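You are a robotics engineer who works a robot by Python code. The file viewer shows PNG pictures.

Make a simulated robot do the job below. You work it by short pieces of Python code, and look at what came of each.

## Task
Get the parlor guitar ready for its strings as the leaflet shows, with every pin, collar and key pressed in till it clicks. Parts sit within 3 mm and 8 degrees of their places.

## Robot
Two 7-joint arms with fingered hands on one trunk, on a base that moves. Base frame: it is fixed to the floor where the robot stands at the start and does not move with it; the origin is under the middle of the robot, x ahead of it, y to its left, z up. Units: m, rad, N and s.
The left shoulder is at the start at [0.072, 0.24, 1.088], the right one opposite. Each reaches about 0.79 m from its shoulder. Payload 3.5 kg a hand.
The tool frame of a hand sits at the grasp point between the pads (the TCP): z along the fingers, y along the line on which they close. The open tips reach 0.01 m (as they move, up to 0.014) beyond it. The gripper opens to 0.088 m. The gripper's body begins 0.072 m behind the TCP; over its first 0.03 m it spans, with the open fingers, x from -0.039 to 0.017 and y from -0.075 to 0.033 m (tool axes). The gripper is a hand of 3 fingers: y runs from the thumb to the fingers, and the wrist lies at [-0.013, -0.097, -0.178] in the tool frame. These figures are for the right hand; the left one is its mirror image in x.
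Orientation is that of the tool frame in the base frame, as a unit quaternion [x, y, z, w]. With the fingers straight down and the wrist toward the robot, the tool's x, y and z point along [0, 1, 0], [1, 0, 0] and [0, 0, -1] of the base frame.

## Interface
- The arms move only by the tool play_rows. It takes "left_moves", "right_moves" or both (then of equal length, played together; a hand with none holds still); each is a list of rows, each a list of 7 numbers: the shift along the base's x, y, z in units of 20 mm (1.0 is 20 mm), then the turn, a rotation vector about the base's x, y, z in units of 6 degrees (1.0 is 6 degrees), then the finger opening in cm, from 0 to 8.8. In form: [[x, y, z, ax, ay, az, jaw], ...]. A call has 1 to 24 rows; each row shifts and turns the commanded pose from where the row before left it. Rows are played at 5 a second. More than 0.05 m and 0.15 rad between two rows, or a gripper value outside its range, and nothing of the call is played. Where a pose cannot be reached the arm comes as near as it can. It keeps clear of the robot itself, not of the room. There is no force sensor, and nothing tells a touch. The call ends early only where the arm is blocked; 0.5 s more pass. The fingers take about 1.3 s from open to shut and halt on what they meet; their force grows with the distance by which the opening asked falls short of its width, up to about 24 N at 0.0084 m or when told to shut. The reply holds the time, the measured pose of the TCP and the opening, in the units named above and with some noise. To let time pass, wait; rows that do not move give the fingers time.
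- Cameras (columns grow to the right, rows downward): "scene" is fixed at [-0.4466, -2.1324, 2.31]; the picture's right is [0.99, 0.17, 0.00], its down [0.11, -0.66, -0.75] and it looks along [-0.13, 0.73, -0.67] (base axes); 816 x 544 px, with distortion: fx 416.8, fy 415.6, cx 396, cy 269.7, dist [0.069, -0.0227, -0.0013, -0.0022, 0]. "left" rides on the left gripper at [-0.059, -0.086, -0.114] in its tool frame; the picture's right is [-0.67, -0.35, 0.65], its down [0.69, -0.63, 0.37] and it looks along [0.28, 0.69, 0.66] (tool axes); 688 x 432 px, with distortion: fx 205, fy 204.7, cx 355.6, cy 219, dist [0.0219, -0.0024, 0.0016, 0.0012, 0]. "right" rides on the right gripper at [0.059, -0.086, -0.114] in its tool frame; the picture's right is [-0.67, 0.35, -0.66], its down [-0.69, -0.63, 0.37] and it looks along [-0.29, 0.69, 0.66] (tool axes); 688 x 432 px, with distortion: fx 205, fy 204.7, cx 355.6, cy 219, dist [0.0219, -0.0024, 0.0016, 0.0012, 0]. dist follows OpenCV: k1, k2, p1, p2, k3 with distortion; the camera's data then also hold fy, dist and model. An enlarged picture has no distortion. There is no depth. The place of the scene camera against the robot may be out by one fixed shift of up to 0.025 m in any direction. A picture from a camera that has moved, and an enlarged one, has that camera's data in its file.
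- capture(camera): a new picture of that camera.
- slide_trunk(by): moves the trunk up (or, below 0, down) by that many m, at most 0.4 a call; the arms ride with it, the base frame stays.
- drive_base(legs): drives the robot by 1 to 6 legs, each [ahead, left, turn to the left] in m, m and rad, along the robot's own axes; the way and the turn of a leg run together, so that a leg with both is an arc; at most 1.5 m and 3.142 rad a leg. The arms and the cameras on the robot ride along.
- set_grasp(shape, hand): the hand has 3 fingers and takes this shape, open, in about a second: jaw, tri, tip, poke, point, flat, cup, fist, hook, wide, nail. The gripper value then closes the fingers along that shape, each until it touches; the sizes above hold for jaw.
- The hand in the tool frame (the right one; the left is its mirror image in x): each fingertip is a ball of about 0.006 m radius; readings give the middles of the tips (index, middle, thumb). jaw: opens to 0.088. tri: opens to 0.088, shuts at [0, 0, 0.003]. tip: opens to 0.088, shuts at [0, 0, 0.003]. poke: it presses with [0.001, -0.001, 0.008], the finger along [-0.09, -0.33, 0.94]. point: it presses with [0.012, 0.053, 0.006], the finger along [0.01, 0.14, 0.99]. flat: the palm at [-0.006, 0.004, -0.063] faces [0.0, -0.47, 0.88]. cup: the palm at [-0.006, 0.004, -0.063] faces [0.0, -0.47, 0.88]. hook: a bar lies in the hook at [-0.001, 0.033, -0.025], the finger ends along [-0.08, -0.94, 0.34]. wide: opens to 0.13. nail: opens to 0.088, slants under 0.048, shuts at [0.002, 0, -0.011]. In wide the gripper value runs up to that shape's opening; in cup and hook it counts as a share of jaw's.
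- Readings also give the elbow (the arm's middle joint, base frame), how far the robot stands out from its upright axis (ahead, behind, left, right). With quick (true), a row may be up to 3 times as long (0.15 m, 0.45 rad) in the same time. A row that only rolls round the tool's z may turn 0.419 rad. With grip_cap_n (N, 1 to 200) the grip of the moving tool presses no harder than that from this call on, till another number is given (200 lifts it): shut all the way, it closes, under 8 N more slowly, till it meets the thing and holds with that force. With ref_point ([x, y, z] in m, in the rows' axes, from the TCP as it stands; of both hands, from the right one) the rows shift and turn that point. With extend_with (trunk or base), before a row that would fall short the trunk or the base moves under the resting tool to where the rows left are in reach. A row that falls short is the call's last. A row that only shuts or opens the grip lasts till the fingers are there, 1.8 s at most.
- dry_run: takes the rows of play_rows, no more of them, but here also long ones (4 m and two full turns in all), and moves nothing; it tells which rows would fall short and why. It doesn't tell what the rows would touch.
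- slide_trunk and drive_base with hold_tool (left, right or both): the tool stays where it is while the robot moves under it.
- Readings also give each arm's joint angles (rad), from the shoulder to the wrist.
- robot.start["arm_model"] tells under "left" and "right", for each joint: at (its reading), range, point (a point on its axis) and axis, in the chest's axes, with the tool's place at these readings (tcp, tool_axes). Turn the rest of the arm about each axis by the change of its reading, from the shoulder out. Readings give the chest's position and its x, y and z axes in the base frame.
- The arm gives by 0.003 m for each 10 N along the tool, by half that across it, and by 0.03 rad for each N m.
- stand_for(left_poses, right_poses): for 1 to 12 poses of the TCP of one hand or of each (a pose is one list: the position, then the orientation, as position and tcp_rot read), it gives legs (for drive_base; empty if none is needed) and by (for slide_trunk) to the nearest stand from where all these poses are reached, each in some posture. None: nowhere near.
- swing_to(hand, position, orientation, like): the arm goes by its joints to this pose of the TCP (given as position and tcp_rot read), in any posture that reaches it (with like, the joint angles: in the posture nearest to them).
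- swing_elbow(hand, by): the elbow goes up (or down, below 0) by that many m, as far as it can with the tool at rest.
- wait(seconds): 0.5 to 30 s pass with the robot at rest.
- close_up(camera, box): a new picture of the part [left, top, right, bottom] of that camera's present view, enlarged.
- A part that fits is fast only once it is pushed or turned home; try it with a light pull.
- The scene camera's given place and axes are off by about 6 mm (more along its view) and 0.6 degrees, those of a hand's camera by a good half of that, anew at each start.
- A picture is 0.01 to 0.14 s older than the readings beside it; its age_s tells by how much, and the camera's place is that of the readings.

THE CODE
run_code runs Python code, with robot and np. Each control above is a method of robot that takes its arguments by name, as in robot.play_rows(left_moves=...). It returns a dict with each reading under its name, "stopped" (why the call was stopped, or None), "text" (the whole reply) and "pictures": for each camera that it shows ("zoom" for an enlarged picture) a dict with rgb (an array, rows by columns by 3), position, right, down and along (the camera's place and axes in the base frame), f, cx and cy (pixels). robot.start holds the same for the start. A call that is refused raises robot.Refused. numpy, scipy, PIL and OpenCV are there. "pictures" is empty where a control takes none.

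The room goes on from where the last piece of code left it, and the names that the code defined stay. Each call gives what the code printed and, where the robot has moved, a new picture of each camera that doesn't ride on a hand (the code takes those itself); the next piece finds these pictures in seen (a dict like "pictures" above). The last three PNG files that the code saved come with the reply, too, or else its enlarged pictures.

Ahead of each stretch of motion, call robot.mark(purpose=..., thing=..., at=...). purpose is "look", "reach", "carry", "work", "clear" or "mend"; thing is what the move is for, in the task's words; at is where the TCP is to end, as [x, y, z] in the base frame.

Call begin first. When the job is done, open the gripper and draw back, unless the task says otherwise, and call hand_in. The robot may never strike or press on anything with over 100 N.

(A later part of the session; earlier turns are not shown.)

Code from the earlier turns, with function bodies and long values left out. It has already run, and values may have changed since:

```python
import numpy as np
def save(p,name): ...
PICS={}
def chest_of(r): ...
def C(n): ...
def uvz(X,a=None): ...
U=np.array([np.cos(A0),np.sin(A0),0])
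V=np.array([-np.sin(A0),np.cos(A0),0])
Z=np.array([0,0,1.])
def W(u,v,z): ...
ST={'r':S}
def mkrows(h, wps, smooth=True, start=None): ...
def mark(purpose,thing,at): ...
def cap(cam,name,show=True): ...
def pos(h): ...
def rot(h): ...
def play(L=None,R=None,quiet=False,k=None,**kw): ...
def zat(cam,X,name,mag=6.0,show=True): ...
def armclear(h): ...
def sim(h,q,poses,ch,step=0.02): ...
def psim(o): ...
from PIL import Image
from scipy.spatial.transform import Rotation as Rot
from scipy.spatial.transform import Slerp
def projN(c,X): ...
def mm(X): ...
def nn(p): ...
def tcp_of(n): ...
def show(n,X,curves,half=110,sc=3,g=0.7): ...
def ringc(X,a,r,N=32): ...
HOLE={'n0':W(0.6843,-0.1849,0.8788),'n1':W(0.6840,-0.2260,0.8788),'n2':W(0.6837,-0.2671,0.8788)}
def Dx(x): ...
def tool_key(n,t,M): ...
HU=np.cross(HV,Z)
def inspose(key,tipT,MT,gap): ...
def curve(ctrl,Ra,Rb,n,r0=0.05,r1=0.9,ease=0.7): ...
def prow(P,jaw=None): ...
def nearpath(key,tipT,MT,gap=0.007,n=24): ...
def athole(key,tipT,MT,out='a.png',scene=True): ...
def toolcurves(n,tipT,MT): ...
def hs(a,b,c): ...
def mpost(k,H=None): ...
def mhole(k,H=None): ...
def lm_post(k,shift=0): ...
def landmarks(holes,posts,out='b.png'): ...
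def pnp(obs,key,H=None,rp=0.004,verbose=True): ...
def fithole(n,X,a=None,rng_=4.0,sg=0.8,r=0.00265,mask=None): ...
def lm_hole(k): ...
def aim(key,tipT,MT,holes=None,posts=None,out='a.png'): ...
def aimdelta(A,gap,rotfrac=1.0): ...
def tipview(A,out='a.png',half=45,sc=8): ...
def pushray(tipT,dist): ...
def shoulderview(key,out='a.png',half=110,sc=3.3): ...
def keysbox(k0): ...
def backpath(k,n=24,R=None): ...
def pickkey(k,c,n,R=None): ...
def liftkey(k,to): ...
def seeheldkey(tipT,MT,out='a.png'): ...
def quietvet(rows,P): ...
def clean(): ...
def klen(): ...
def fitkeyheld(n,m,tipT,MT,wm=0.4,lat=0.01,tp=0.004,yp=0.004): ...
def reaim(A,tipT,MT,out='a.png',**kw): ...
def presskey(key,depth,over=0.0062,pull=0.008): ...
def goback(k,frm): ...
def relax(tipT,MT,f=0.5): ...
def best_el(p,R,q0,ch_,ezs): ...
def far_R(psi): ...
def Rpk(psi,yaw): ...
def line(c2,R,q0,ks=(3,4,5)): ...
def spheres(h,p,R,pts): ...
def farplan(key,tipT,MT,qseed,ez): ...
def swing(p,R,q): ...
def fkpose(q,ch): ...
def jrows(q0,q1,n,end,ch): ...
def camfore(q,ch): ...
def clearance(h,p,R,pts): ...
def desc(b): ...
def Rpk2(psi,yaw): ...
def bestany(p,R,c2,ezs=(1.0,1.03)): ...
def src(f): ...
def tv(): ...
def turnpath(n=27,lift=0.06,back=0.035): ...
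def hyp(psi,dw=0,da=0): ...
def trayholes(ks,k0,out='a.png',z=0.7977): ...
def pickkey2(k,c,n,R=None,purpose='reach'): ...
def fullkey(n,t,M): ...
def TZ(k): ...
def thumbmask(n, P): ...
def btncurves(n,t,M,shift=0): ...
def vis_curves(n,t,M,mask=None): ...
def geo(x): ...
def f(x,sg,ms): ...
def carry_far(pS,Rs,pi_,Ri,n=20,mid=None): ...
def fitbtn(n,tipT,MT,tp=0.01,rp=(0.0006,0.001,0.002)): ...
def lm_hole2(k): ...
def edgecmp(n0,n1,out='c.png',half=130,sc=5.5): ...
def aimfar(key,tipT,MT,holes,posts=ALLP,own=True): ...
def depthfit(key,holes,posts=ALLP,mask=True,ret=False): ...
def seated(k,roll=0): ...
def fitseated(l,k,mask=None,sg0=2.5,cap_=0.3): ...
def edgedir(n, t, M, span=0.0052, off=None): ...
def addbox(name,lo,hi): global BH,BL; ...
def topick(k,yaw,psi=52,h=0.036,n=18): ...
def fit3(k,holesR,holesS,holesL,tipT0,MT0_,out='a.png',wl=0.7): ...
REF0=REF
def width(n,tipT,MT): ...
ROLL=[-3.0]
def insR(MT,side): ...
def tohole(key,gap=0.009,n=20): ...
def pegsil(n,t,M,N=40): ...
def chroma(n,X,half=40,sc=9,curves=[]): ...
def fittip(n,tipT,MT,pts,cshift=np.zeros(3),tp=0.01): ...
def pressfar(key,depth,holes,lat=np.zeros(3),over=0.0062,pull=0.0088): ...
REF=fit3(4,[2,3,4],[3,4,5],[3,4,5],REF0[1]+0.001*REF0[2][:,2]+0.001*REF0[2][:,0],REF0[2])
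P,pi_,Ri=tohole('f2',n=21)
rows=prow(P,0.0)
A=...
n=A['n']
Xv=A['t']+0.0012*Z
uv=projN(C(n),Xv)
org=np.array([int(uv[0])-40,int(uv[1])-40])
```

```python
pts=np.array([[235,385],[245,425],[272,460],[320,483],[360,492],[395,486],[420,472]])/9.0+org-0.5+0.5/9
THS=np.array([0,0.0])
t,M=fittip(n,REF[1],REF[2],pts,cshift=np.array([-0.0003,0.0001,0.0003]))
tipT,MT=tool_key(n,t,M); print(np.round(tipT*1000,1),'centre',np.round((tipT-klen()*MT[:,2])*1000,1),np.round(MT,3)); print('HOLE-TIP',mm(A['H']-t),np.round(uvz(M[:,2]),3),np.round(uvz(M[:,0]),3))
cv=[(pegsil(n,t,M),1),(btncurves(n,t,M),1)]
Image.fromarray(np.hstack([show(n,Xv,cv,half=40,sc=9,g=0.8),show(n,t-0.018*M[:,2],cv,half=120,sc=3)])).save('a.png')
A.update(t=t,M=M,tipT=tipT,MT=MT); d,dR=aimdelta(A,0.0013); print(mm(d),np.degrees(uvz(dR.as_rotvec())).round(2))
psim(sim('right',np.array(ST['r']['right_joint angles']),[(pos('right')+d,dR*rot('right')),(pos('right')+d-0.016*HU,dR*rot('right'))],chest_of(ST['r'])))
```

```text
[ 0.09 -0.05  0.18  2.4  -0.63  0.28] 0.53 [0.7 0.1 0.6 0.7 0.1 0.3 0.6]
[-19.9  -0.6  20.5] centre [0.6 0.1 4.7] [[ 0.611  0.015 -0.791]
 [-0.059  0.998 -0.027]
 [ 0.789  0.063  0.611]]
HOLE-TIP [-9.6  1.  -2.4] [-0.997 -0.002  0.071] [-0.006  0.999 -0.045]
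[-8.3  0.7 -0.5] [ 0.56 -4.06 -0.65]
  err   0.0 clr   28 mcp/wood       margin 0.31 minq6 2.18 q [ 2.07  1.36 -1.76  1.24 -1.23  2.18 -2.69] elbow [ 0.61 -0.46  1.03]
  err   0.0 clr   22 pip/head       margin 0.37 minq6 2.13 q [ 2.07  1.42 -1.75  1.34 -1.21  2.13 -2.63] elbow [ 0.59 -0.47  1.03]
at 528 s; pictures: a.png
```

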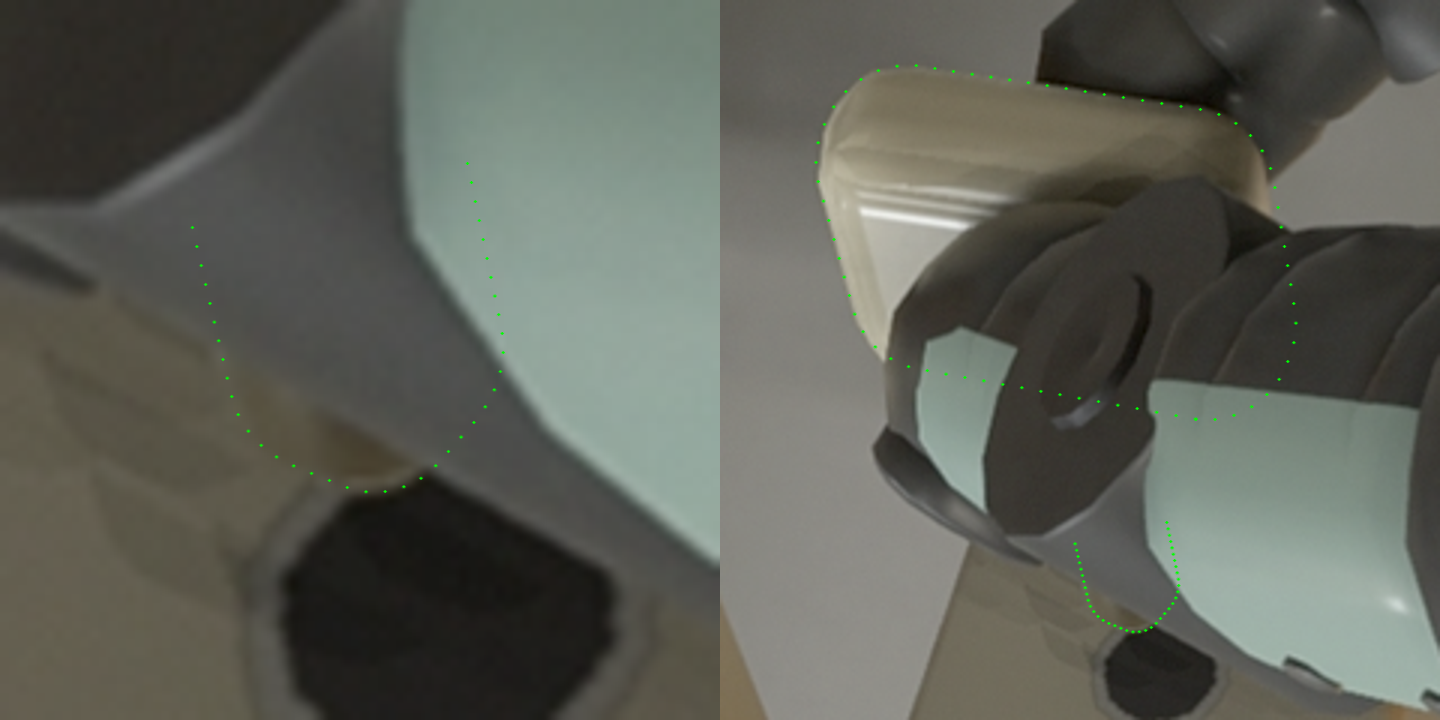

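```python
REF=(n,tipT,MT)
play(R=mkrows('right',[dict(d=d*0.6+0.4*(d-(d@HU)*HU),R=dR*rot('right'),n=1),dict(d=0.4*(d@HU)*HU,n=1)],smooth=False),k=0.0); print(ST['r']['right_fingertips'])
A=aimfar('f2',REF[1],REF[2],[]); edgecmp(REF[0],A['n'],half=130,sc=3.5)
n=A['n']; cv=[(pegsil(n,A['t'],A['M']),1),(ringc(A['H'],HU,0.0027),1)]
Image.fromarray(np.hstack([show(n,A['t'],[],half=40,sc=9,g=0.8),show(n,A['t'],cv,half=40,sc=9,g=0.8)])).save('a.png')
```

```text
right meas [ 792.9 -271.8  876.1] est [ 793.4 -272.6  877.1] drot [0.26 0.13 0.04] open 0.0052 elbow [ 0.604 -0.459  1.031] q [2.117, 1.37, -1.813, 1.258, -1.201, 2.176, -2.697] t 528.7
[[0.0009, 0.0073, 0.0034], [-0.0065, -0.0013, -0.0494], [-0.0001, -0.0079, 0.0018]]
hole shift [ 0.  -1.4 -0.7] rot mrad [-0.   2.2  1.3] res [-0.3  0.3 -0.3 -0.1 -0.3  0.1  0.3  0.1  0.3 -0.2  0.3 -0.1] sd [0.67 0.25 0.27]
own hole [ 0.   0.1 -0. ] 0.93 18
hole shift [ 0.  -1.4 -0.7] rot mrad [0.3 2.1 2. ] res [-0.2  0.2 -0.3 -0.  -0.4  0.2  0.4  0.1  0.3 -0.   0.2  0.1  0.  -0.2] sd [0.46 0.11 0.26]
button fit [-0.08 -0.04  0.   -0.39 -1.66  0.32] 0.65 lm [0.59, 0.61, 0.61, 0.57, 0.56, 0.52]
HOLE-TIP [-1.1 -1.6  0.8] axis [-1.     0.005  0.005] wide [ 0.005  1.    -0.03 ] HU [ 1.    -0.006 -0.002]
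at 529 s; pictures: scene, lm.png, c.png, a.png
```

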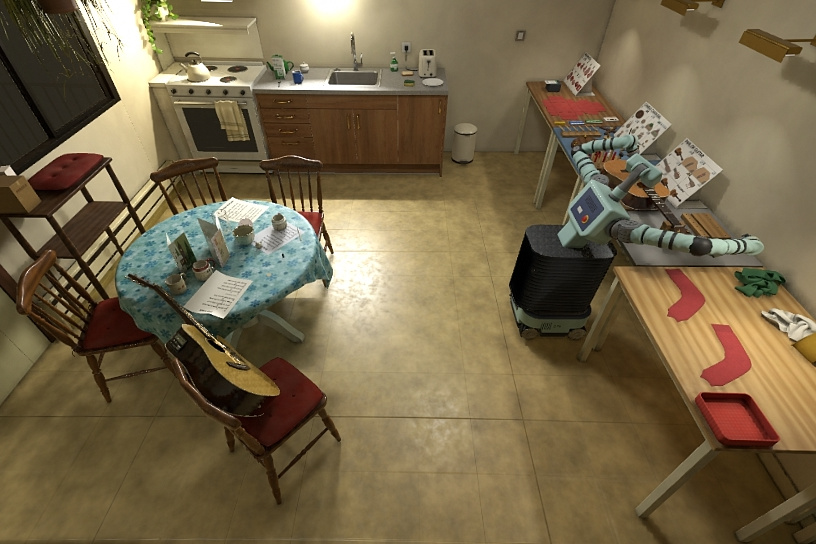

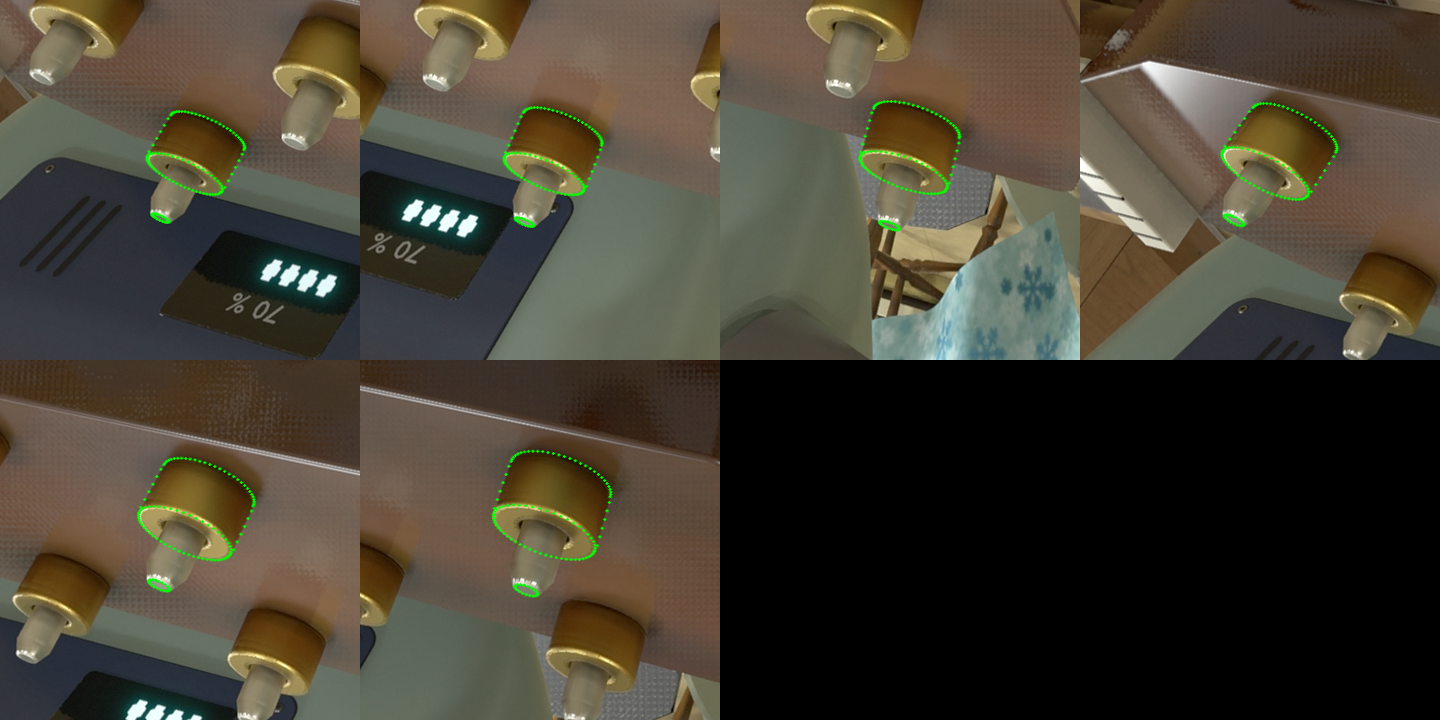

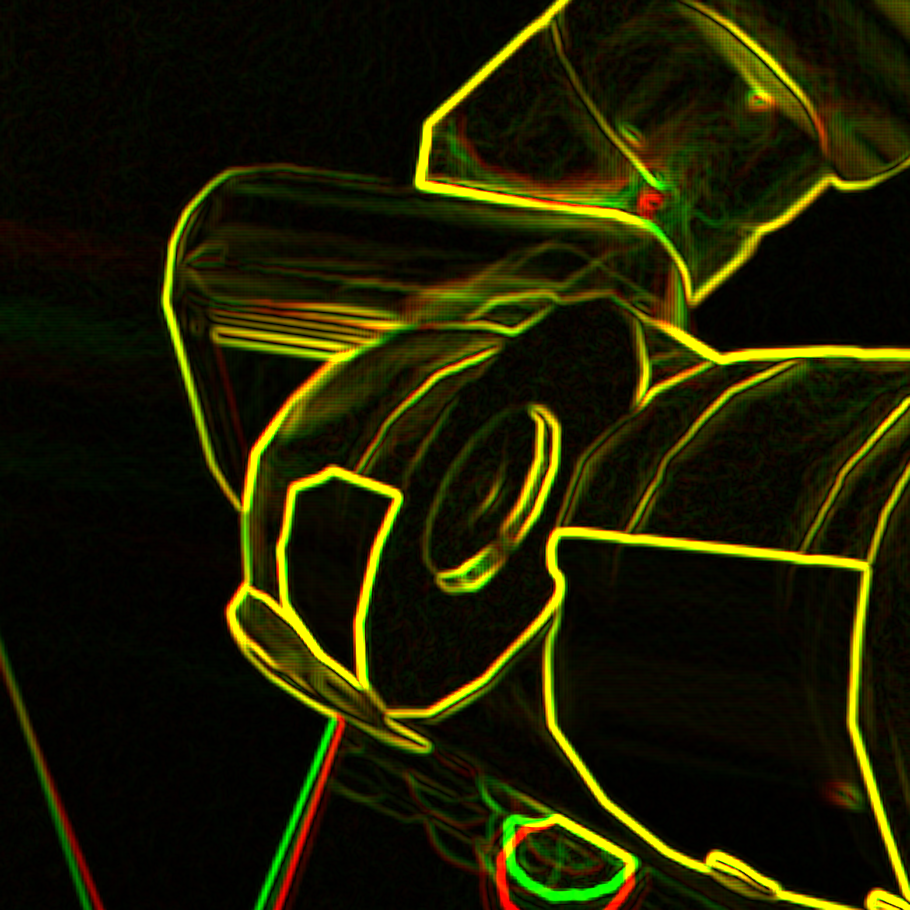

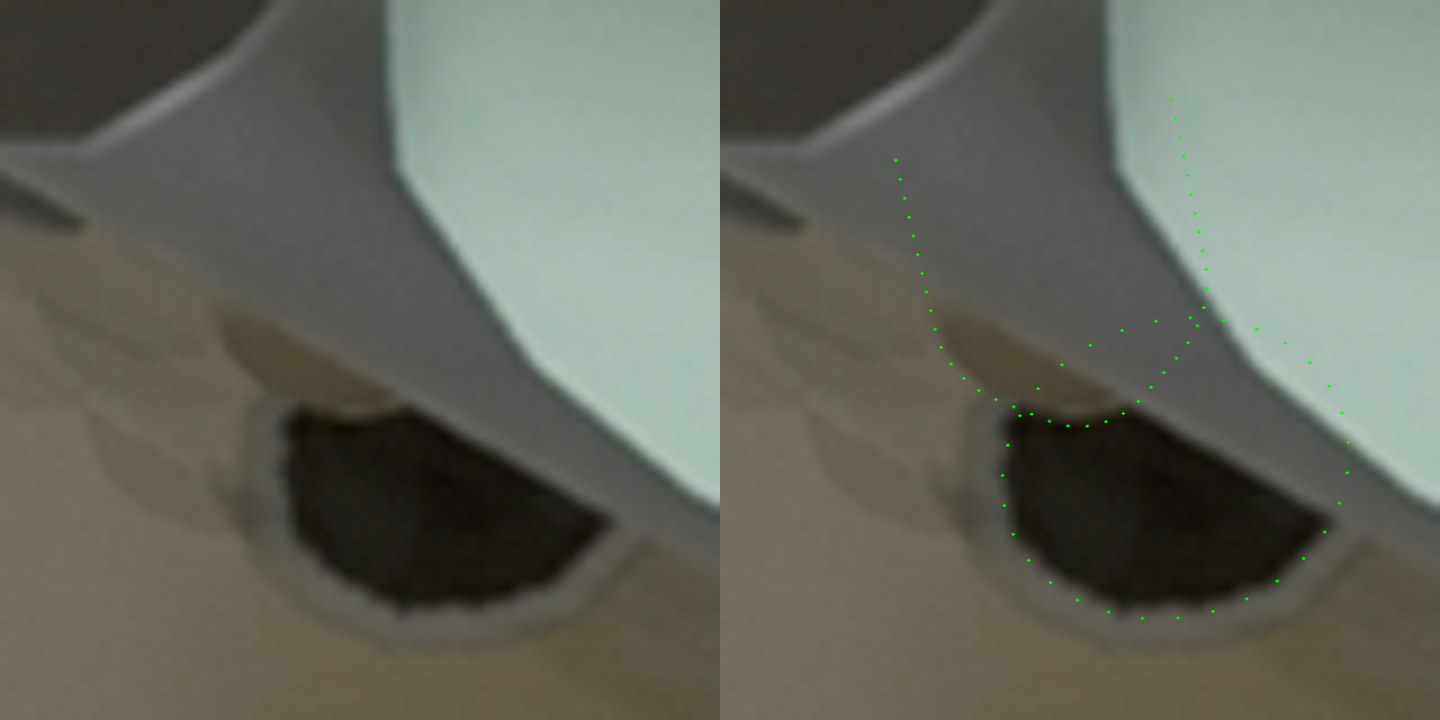

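```python
play(R=mkrows('right',[dict(d=0.0004*Z-0.0015*V,n=1)],smooth=False),k=0.0)
A=aimfar('f2',REF[1],REF[2],[])
n=A['n']; cv=[(pegsil(n,A['t'],A['M']),1),(ringc(A['H'],HU,0.0027),1)]
Image.fromarray(np.hstack([show(n,A['t'],[],half=40,sc=9,g=0.8),show(n,A['t'],cv,half=40,sc=9,g=0.8)])).save('a.png')
```

```text
right meas [ 793.9 -273.7  876.8] est [ 793.4 -274.1  877.5] drot [0.42 0.18 0.19] open 0.0052 elbow [ 0.604 -0.459  1.031] q [2.117, 1.37, -1.815, 1.251, -1.206, 2.185, -2.707] t 529.2
hole shift [ 1.1 -1.1 -1.6] rot mrad [0.1 0.8 1.9] res [ 0.1  0.4 -0.2  0.  -0.2  0.2 -0.  -0.1  0.1 -0.3  0.3 -0.2] sd [0.68 0.25 0.28]
own hole [ 0.1  0.3 -0. ] 0.95 16
hole shift [ 1.1 -0.9 -1.7] rot mrad [1.1 0.4 4.1] res [ 0.2  0.2 -0.3  0.1 -0.5  0.5  0.3  0.   0.1  0.2  0.   0.4  0.1 -0.4] sd [0.46 0.11 0.26]
button fit [-0.03  0.05  0.17  0.01  0.44 -0.29] 0.66 lm [0.59, 0.61, 0.6, 0.56, 0.56, 0.52]
HOLE-TIP [-1.1  0.3 -0. ] axis [-1.     0.003  0.003] wide [ 0.003  1.    -0.029] HU [ 1.    -0.004 -0.   ]
at 529 s; pictures: scene, lm.png, a.png
```

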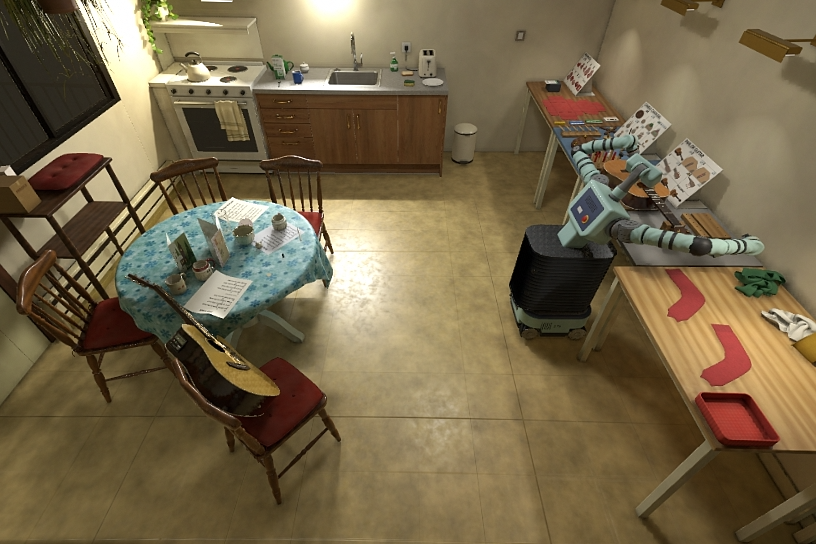

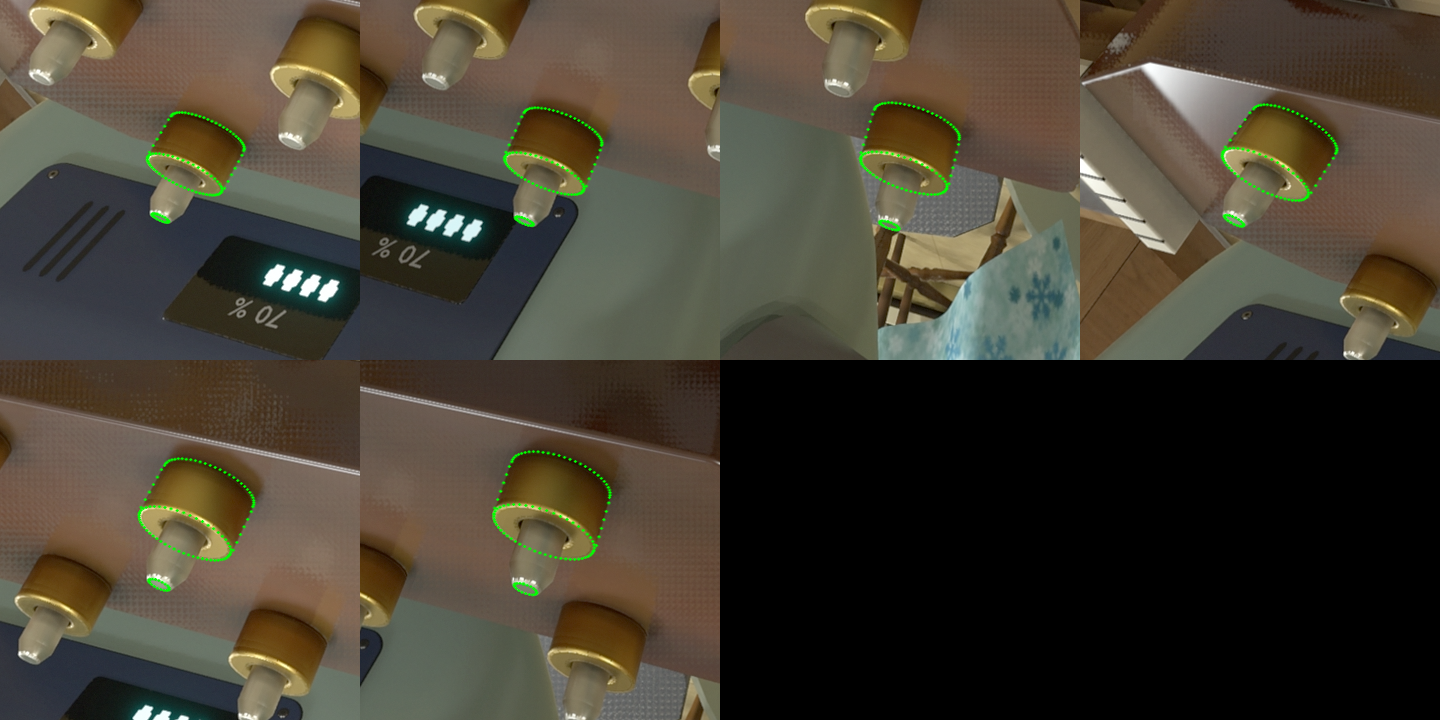

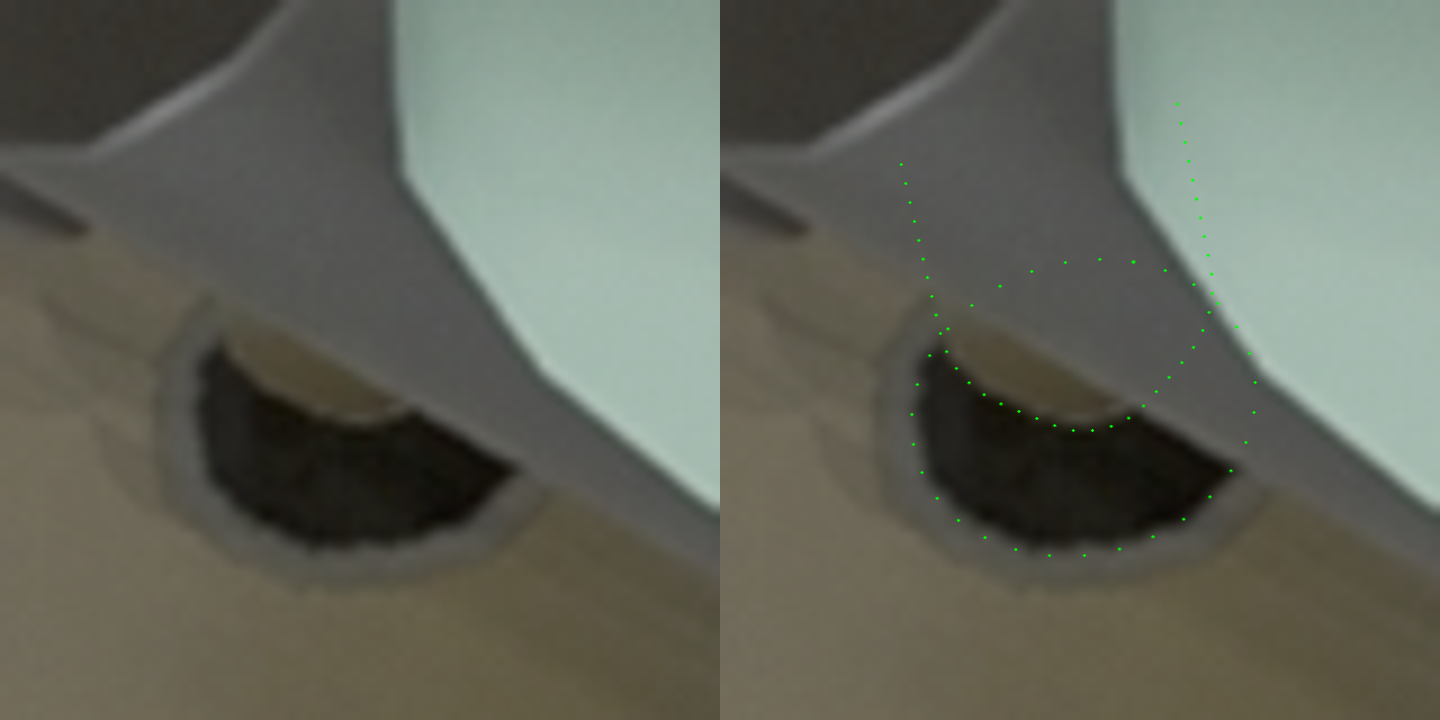

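```python
n_prev=A['n']
play(R=mkrows('right',[dict(d=-0.0043*HU+0.0001*V,n=2)],smooth=False),k=0.0); print(ST['r']['right_fingertips'])
A=aimfar('f2',REF[1],REF[2],[],own=False); edgecmp(n_prev,A['n'],half=130,sc=3.5)
n=A['n']; cv=[(pegsil(n,A['t'],A['M']),1),(ringc(A['H'],HU,0.0027),1)]
Image.fromarray(np.hstack([show(n,A['t'],[],half=40,sc=9,g=0.8),show(n,A['t'],cv,half=40,sc=9,g=0.8)])).save('a.png')
```

```text
right meas [ 789.4 -274.3  878.1] est [ 789.1 -274.   877.5] drot [0.34 0.15 0.01] open 0.0052 elbow [ 0.6   -0.463  1.033] q [2.117, 1.386, -1.81, 1.279, -1.201, 2.171, -2.688] t 530.0
[[0.0009, 0.0073, 0.0034], [-0.0065, -0.0013, -0.0494], [-0.0001, -0.0079, 0.0018]]
hole shift [ 0.4 -1.2 -1.9] rot mrad [-0.1  0.5  0.1] res [ 0.1  0.2 -0.2 -0.1 -0.1 -0.1  0.  -0.1  0.1 -0.1  0.2  0.2] sd [0.67 0.25 0.28]
button fit [ 0.12  0.37  0.49 -0.14  1.41 -1.24] 0.67 lm [0.59, 0.61, 0.57, 0.57, 0.56, 0.53]
HOLE-TIP [ 2.6 -0.  -0.1] axis [-1.     0.006  0.002] wide [ 0.006  1.    -0.029] HU [ 1.    -0.008 -0.   ]
at 530 s; pictures: scene, lm.png, c.png, a.png
```

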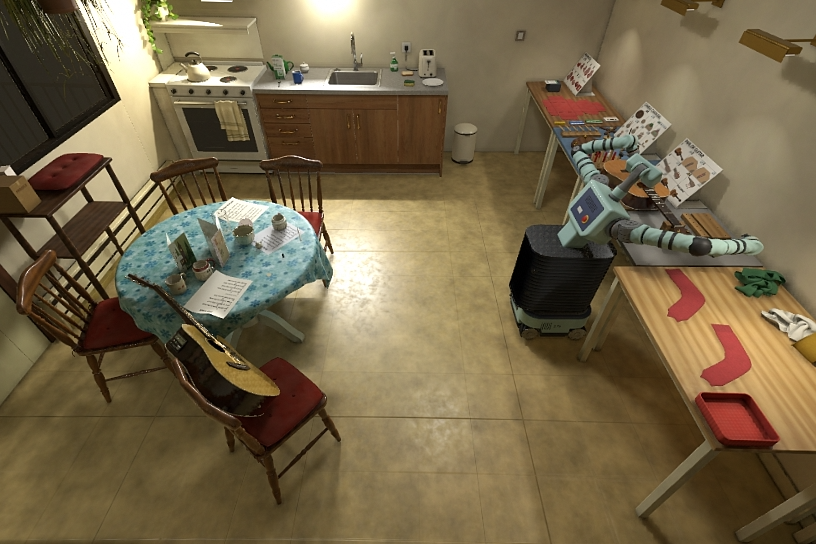

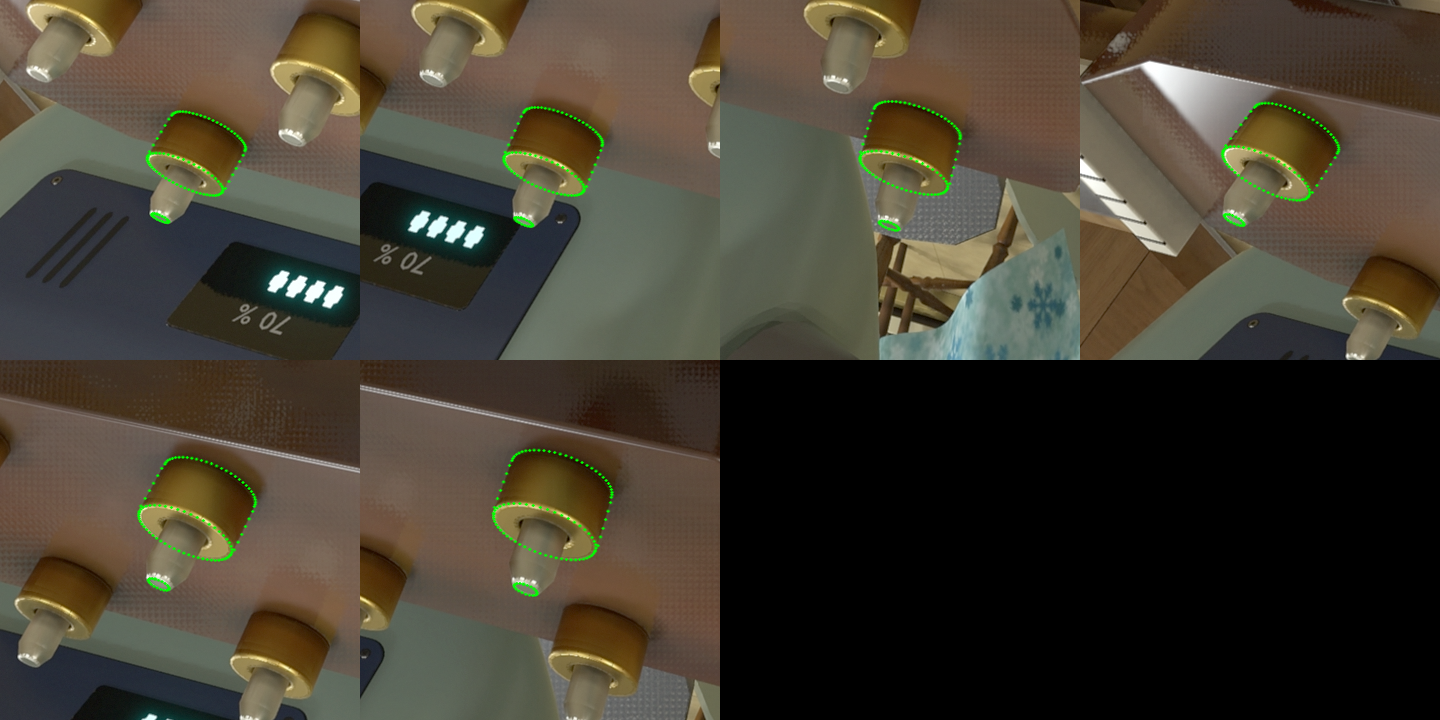

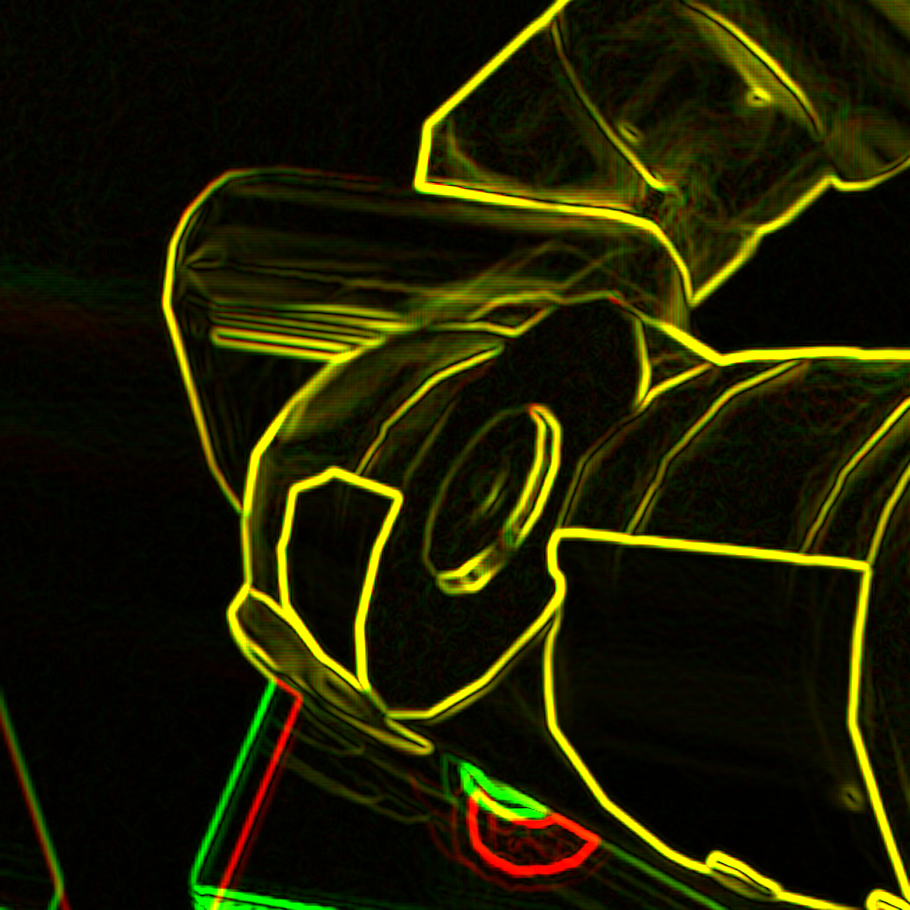

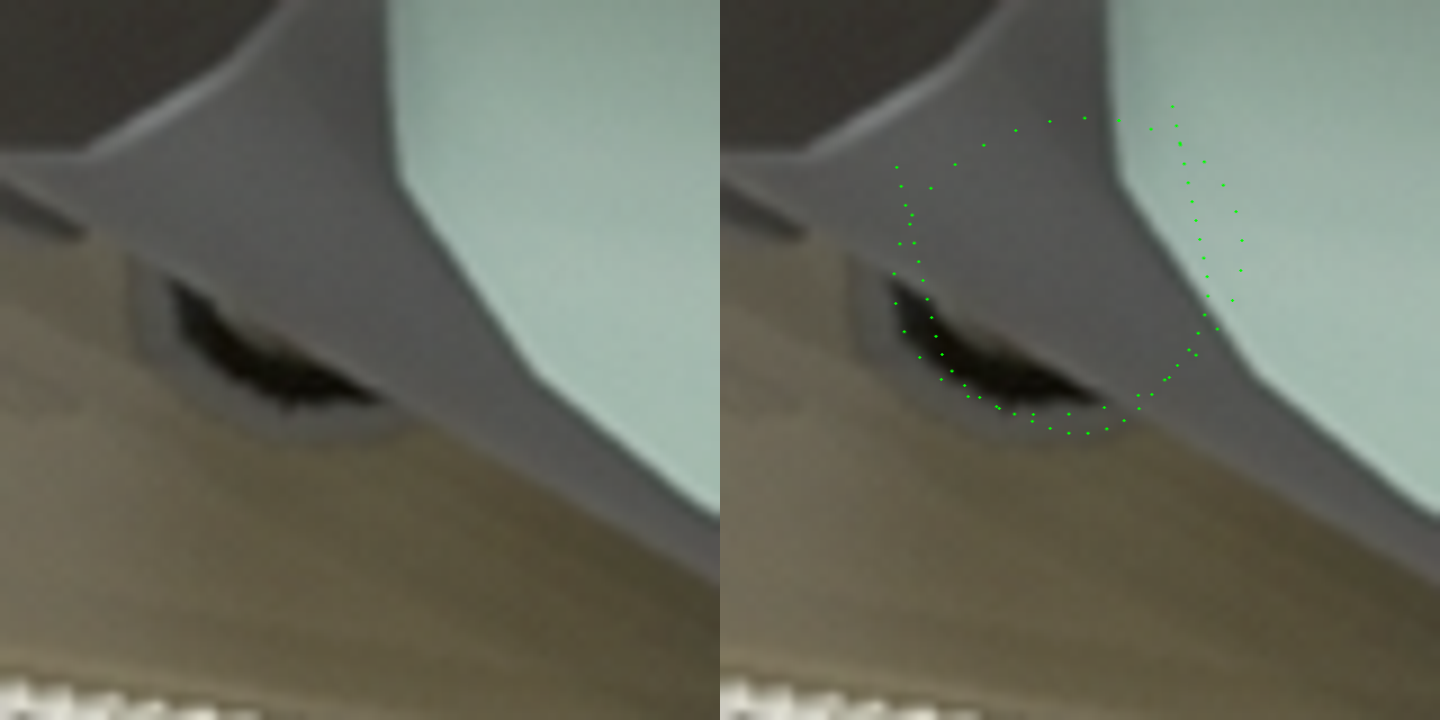

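```python
pressfar('f2',0.0025,[])
```

```text
right meas [ 779.4 -273.3  876.2] est [ 776.3 -273.9  877.5] drot [ 0.27  0.13 -0.02] open 0.0055 elbow [ 0.593 -0.474  1.033] q [2.117, 1.429, -1.798, 1.346, -1.19, 2.14, -2.651] t 531.2
[[0.0036, 0.006, 0.0027], [-0.0065, -0.0013, -0.0494], [0.0018, -0.0077, 0.0025]]
f2 depth 9.13 mm roll -1.0 deg [0.65 0.45] score 0.51 wide [0.013 1.    0.017] tool centre [3.1 0.1 4.1] lm [0.59, 0.61, 0.57, 0.53, 0.56, 0.54]
right meas [ 784.1 -273.4  877.4] est [ 785.1 -273.9  877.5] drot [0.34 0.15 0.01] open 0.004 elbow [ 0.599 -0.466  1.031] q [2.112, 1.403, -1.799, 1.306, -1.199, 2.161, -2.674] t 532.2
[[0.001, 0.0066, 0.0027], [-0.0065, -0.0013, -0.0494], [-0.0005, -0.0077, 0.0014]]
f2 depth 9.03 mm roll -0.7 deg [-0.06  0.1 ] score 0.39 wide [0.007 1.    0.012] tool centre [-0.4  0.4  5.7] lm [0.59, 0.61, 0.57, 0.55, 0.56, 0.53]
at 532 s; pictures: scene, a.png
```

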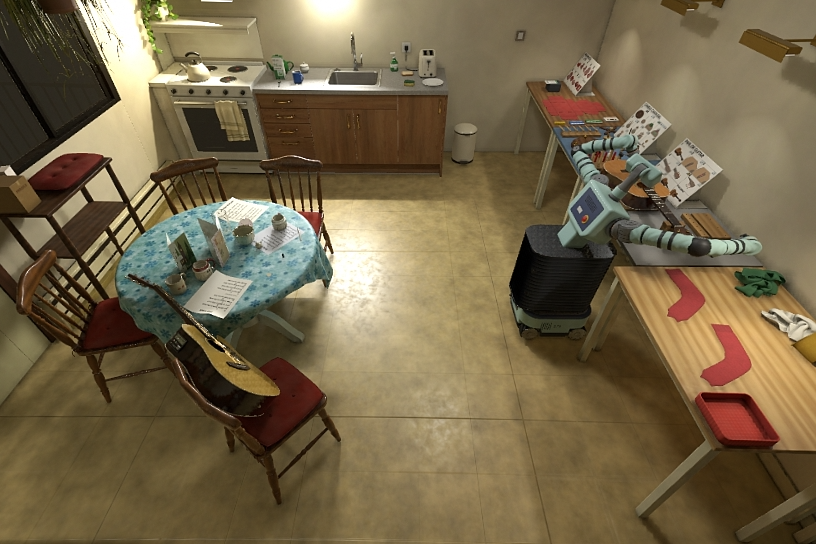

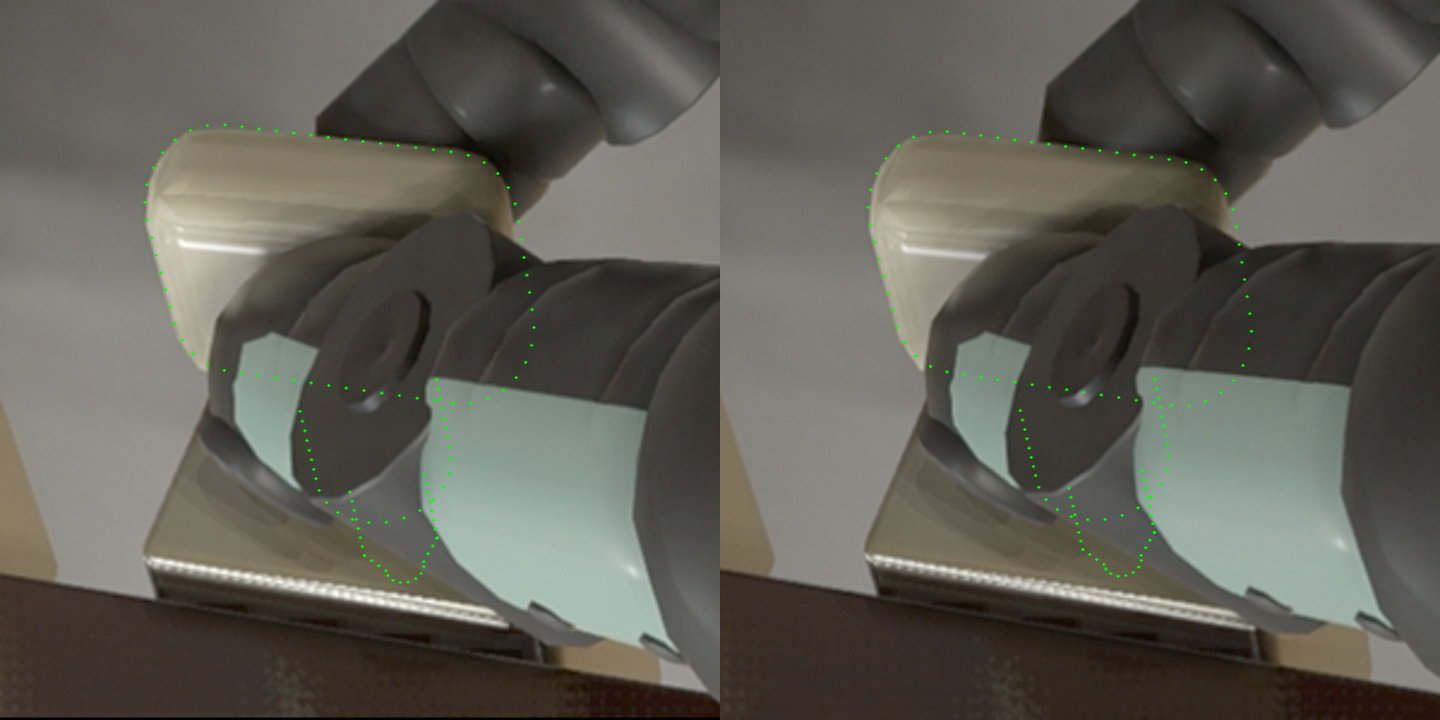

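```python
addbox('keyf2',[0.764,-0.279,0.872],[0.791,-0.256,0.883])
p0=pos('right'); R0=rot('right'); tz=R0.apply([0,0,1.0]); ch=chest_of(ST['r']); q0=np.array(ST['r']['right_joint angles'])
cap('right','r_now')
def campx(p,R,X):
    Xt=R.inv().apply(X-p); pc,Rc=tcp_of('r_now'); return projN(C('r_now'),pc+Rc.apply(Xt))
for pe,f_ in ((W(0.87,-0.29,0.98),0.3),(W(0.86,-0.30,0.99),0.4),(W(0.85,-0.31,1.0),0.25)):
    Re=Slerp([0,1],Rot.concatenate([R0,Rpk2(52,0)]))(f_)
    P=curve([p0,p0-0.03*tz+0.015*U,p0+0.07*U-0.03*V+0.03*Z,pe],R0,Re,9,r0=0.1,r1=1.0)
    o=sim('right',q0,P,ch); print('min clr',min(x[1] for x in o),'margin',min(x[2] for x in o)); psim(o[-1:])
    print({k:np.round(campx(pe,Re,HOLE[k]+(0.012*HU if k[0]=='f' else -0.02*HU))) for k in HOLE})
```

```text
min clr (np.float64(0.026776594182914237), 'pip/keyf2') margin 0.29577063824135363
  err   0.0 clr   35 cam/forearm    margin 0.54 minq6 2.01 q [ 2.43  1.36 -1.78  1.15 -1.47  2.01 -2.26] elbow [ 0.59 -0.45  1.09]
{'n0': array([343., 370.]), 'n1': array([369., 363.]), 'n2': array([395., 355.]), 'f0': array([311., 311.]), 'f1': array([338., 301.]), 'f2': array([366., 292.])}
min clr (np.float64(0.02697037180119093), 'pip/keyf2') margin 0.2979731570784132
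  err   0.0 clr   35 cam/forearm    margin 0.46 minq6 1.89 q [ 2.5   1.48 -1.75  1.37 -1.59  1.89 -2.  ] elbow [ 0.56 -0.47  1.09]
{'n0': array([348., 396.]), 'n1': array([374., 383.]), 'n2': array([400., 369.]), 'f0': array([307., 330.]), 'f1': array([333., 315.]), 'f2': array([360., 301.])}
min clr (np.float64(0.027218475147361507), 'pip/keyf2') margin 0.2898333450529842
  err   0.0 clr   35 cam/forearm    margin 0.51 minq6 2.21 q [ 2.46  1.37 -1.82  1.06 -1.5   2.21 -2.47] elbow [ 0.59 -0.45  1.09]
{'n0': array([324., 337.]), 'n1': array([347., 332.]), 'n2': array([371., 326.]), 'f0': array([296., 282.]), 'f1': array([321., 275.]), 'f2': array([347., 268.])}
at 532 s; pictures: r_now.png
```

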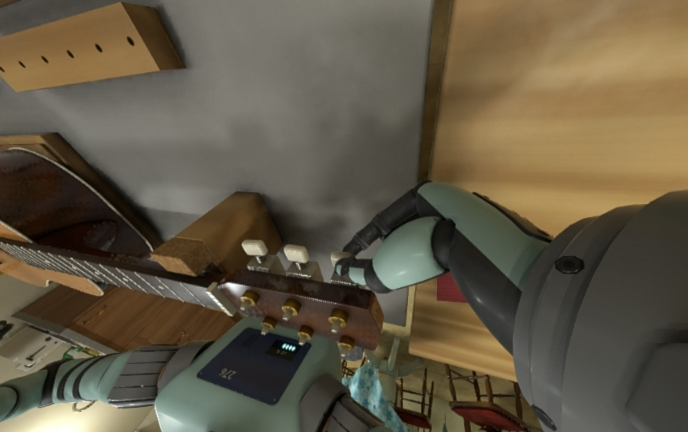

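```python
mark('clear','key',W(0.87,-0.30,1.0))
play(R=mkrows('right',[dict(d=0*Z,jaw=2.0,n=1)],smooth=False),k=0.2,grip_cap_n=7,quiet=True)
Rw=Slerp([0,1],Rot.concatenate([R0,Rpk2(52,0)]))(0.04)
r=play(R=mkrows('right',[dict(d=-0.028*tz+0.010*U+0.004*Z,R=Rw,n=2)],smooth=False),k=0.7); print(r['stopped'])
ims=[]
for k in ('f0','f1','f2'):
    n=nn('r'); zat('right',HOLE[k]+0.010*HU,n,mag=6,show=False); ims.append(show(n,HOLE[k]+0.010*HU,[],half=120,sc=2))
Image.fromarray(np.hstack(ims)).save('a.png')
for k in ('f0','f1','f2'): _=depthfit(k,[],mask=False)
```

```text
right meas [ 813.  -296.1  883.9] est [ 812.2 -296.2  884.2] drot [-0.02  0.4  -0.03] open 0.02 elbow [ 0.606 -0.456  1.034] q [2.135, 1.36, -1.817, 1.148, -1.285, 2.238, -2.745] t 534.7
None
f0 depth 9.16 mm roll -5.6 deg [ 0.29 -0.06] score 0.88 wide [0.007 0.995 0.097] tool centre [ 35.9 -10.4 106.8] lm [0.57, 0.6, 0.59, 0.54, 0.57, 0.55]
f1 depth 9.18 mm roll 1.9 deg [ 0.53 -0.37] score 0.68 wide [ 0.003  0.999 -0.035] tool centre [12.4 -4.7 73.7] lm [0.57, 0.59, 0.59, 0.54, 0.57, 0.55]
f2 depth 9.24 mm roll -2.5 deg [0.25 0.06] score 0.36 wide [0.008 0.999 0.042] tool centre [-11.3   1.   40.5] lm [0.57, 0.6, 0.59, 0.54, 0.57, 0.55]
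at 535 s; pictures: scene, a.png
```

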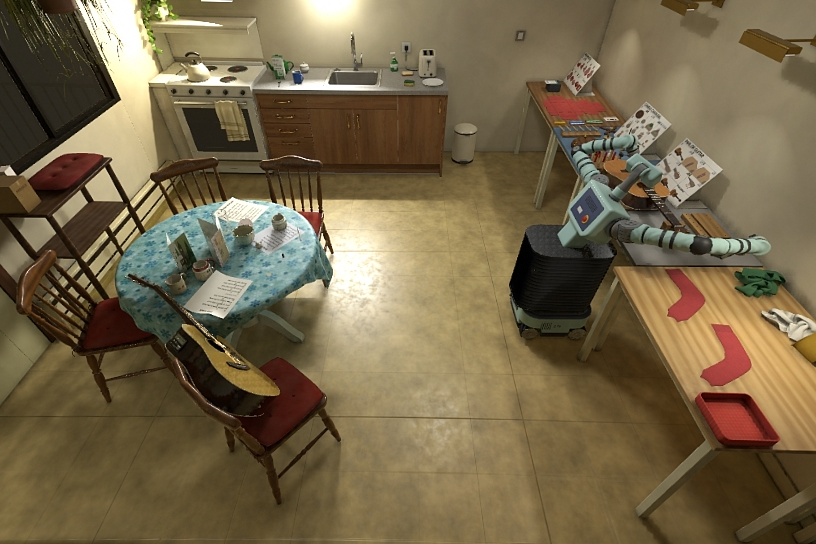

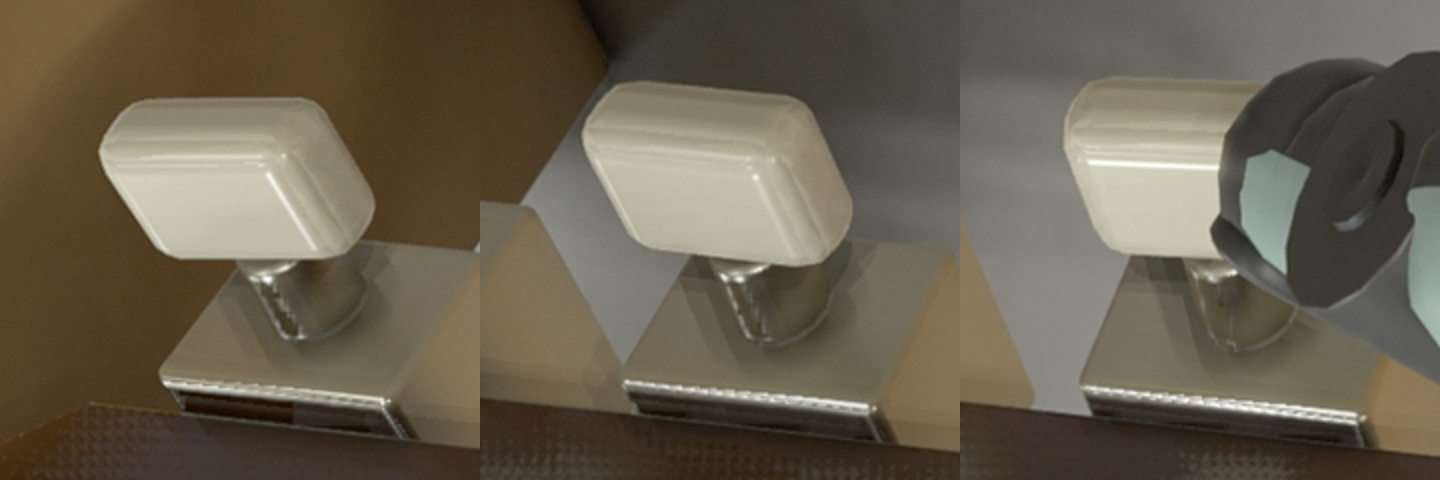

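```python
p0=pos('right'); R1=rot('right'); q0=np.array(ST['r']['right_joint angles'])
pe=W(0.85,-0.335,1.02); Re=Slerp([0,1],Rot.concatenate([R0,Rpk2(52,0)]))(0.2)
print({k:np.round(campx(pe,Re,HOLE[k]+(0.012*HU if k[0]=='f' else -0.02*HU))) for k in HOLE})
P=curve([p0,p0+0.03*U-0.015*V+0.03*Z,pe],R1,Re,6,r0=0.0,r1=1.0); rows=prow(P,2.0)
for w,j in zip(rows,(2.0,3.0,5.0,7.0,8.8,8.8)): w[6]=j
if quietvet(rows,P):
    mark('clear','key',pe)
    r=play(L=[[0,0,0,0,0,0,float(j)] for j in (2.5,4.0,5.5,7.0,8.8,8.8)],R=rows,k=0.7,grip_cap_n=200); print(r['stopped'],armclear('right'),armclear('left'))
    cap('right','r_end'); 
    n=nn('r'); zat('right',0.5*(HOLE['n1']+HOLE['f1']),n,mag=4,show=False); save(PICS[n],'a.png')
    m=nn('s'); zat('scene',W(0.74,0.1,0.89),m,mag=4,show=False); save(PICS[m],'b.png')
```

```text
{'n0': array([312., 314.]), 'n1': array([332., 311.]), 'n2': array([354., 308.]), 'f0': array([287., 265.]), 'f1': array([310., 260.]), 'f2': array([334., 255.])}
min clr (np.float64(0.03527562221373463), 'cam/forearm') min margin 0.09 max err 0.0 step 32.5 3.1
  err   0.0 clr   35 cam/forearm    margin 0.12 minq6 2.54 q [ 2.48  1.27 -1.95  0.78 -1.61  2.54 -2.88] elbow [ 0.61 -0.43  1.1 ]
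every row is in reach
left meas [629.6 292.2 975. ] est [629.4 291.6 975.5] drot [-0.04  0.11  0.  ] open 0.0811 elbow [0.345 0.502 1.022] q [2.283, 2.241, -1.173, 2.276, 2.735, -1.604, 0.417] t 536.5
right meas [ 850.  -336.1 1019.5] est [ 850. -335. 1020.] drot [0.02 0.1  0.19] open 0.0831 elbow [ 0.602 -0.427  1.097] q [2.48, 1.274, -1.934, 0.778, -1.649, 2.573, -2.909] t 536.5
None (np.float64(0.03528374110629132), 'cam/forearm') (np.float64(0.02918762797693488), 'cam/forearm')
at 538 s; pictures: scene, r_end.png, a.png, b.png
```

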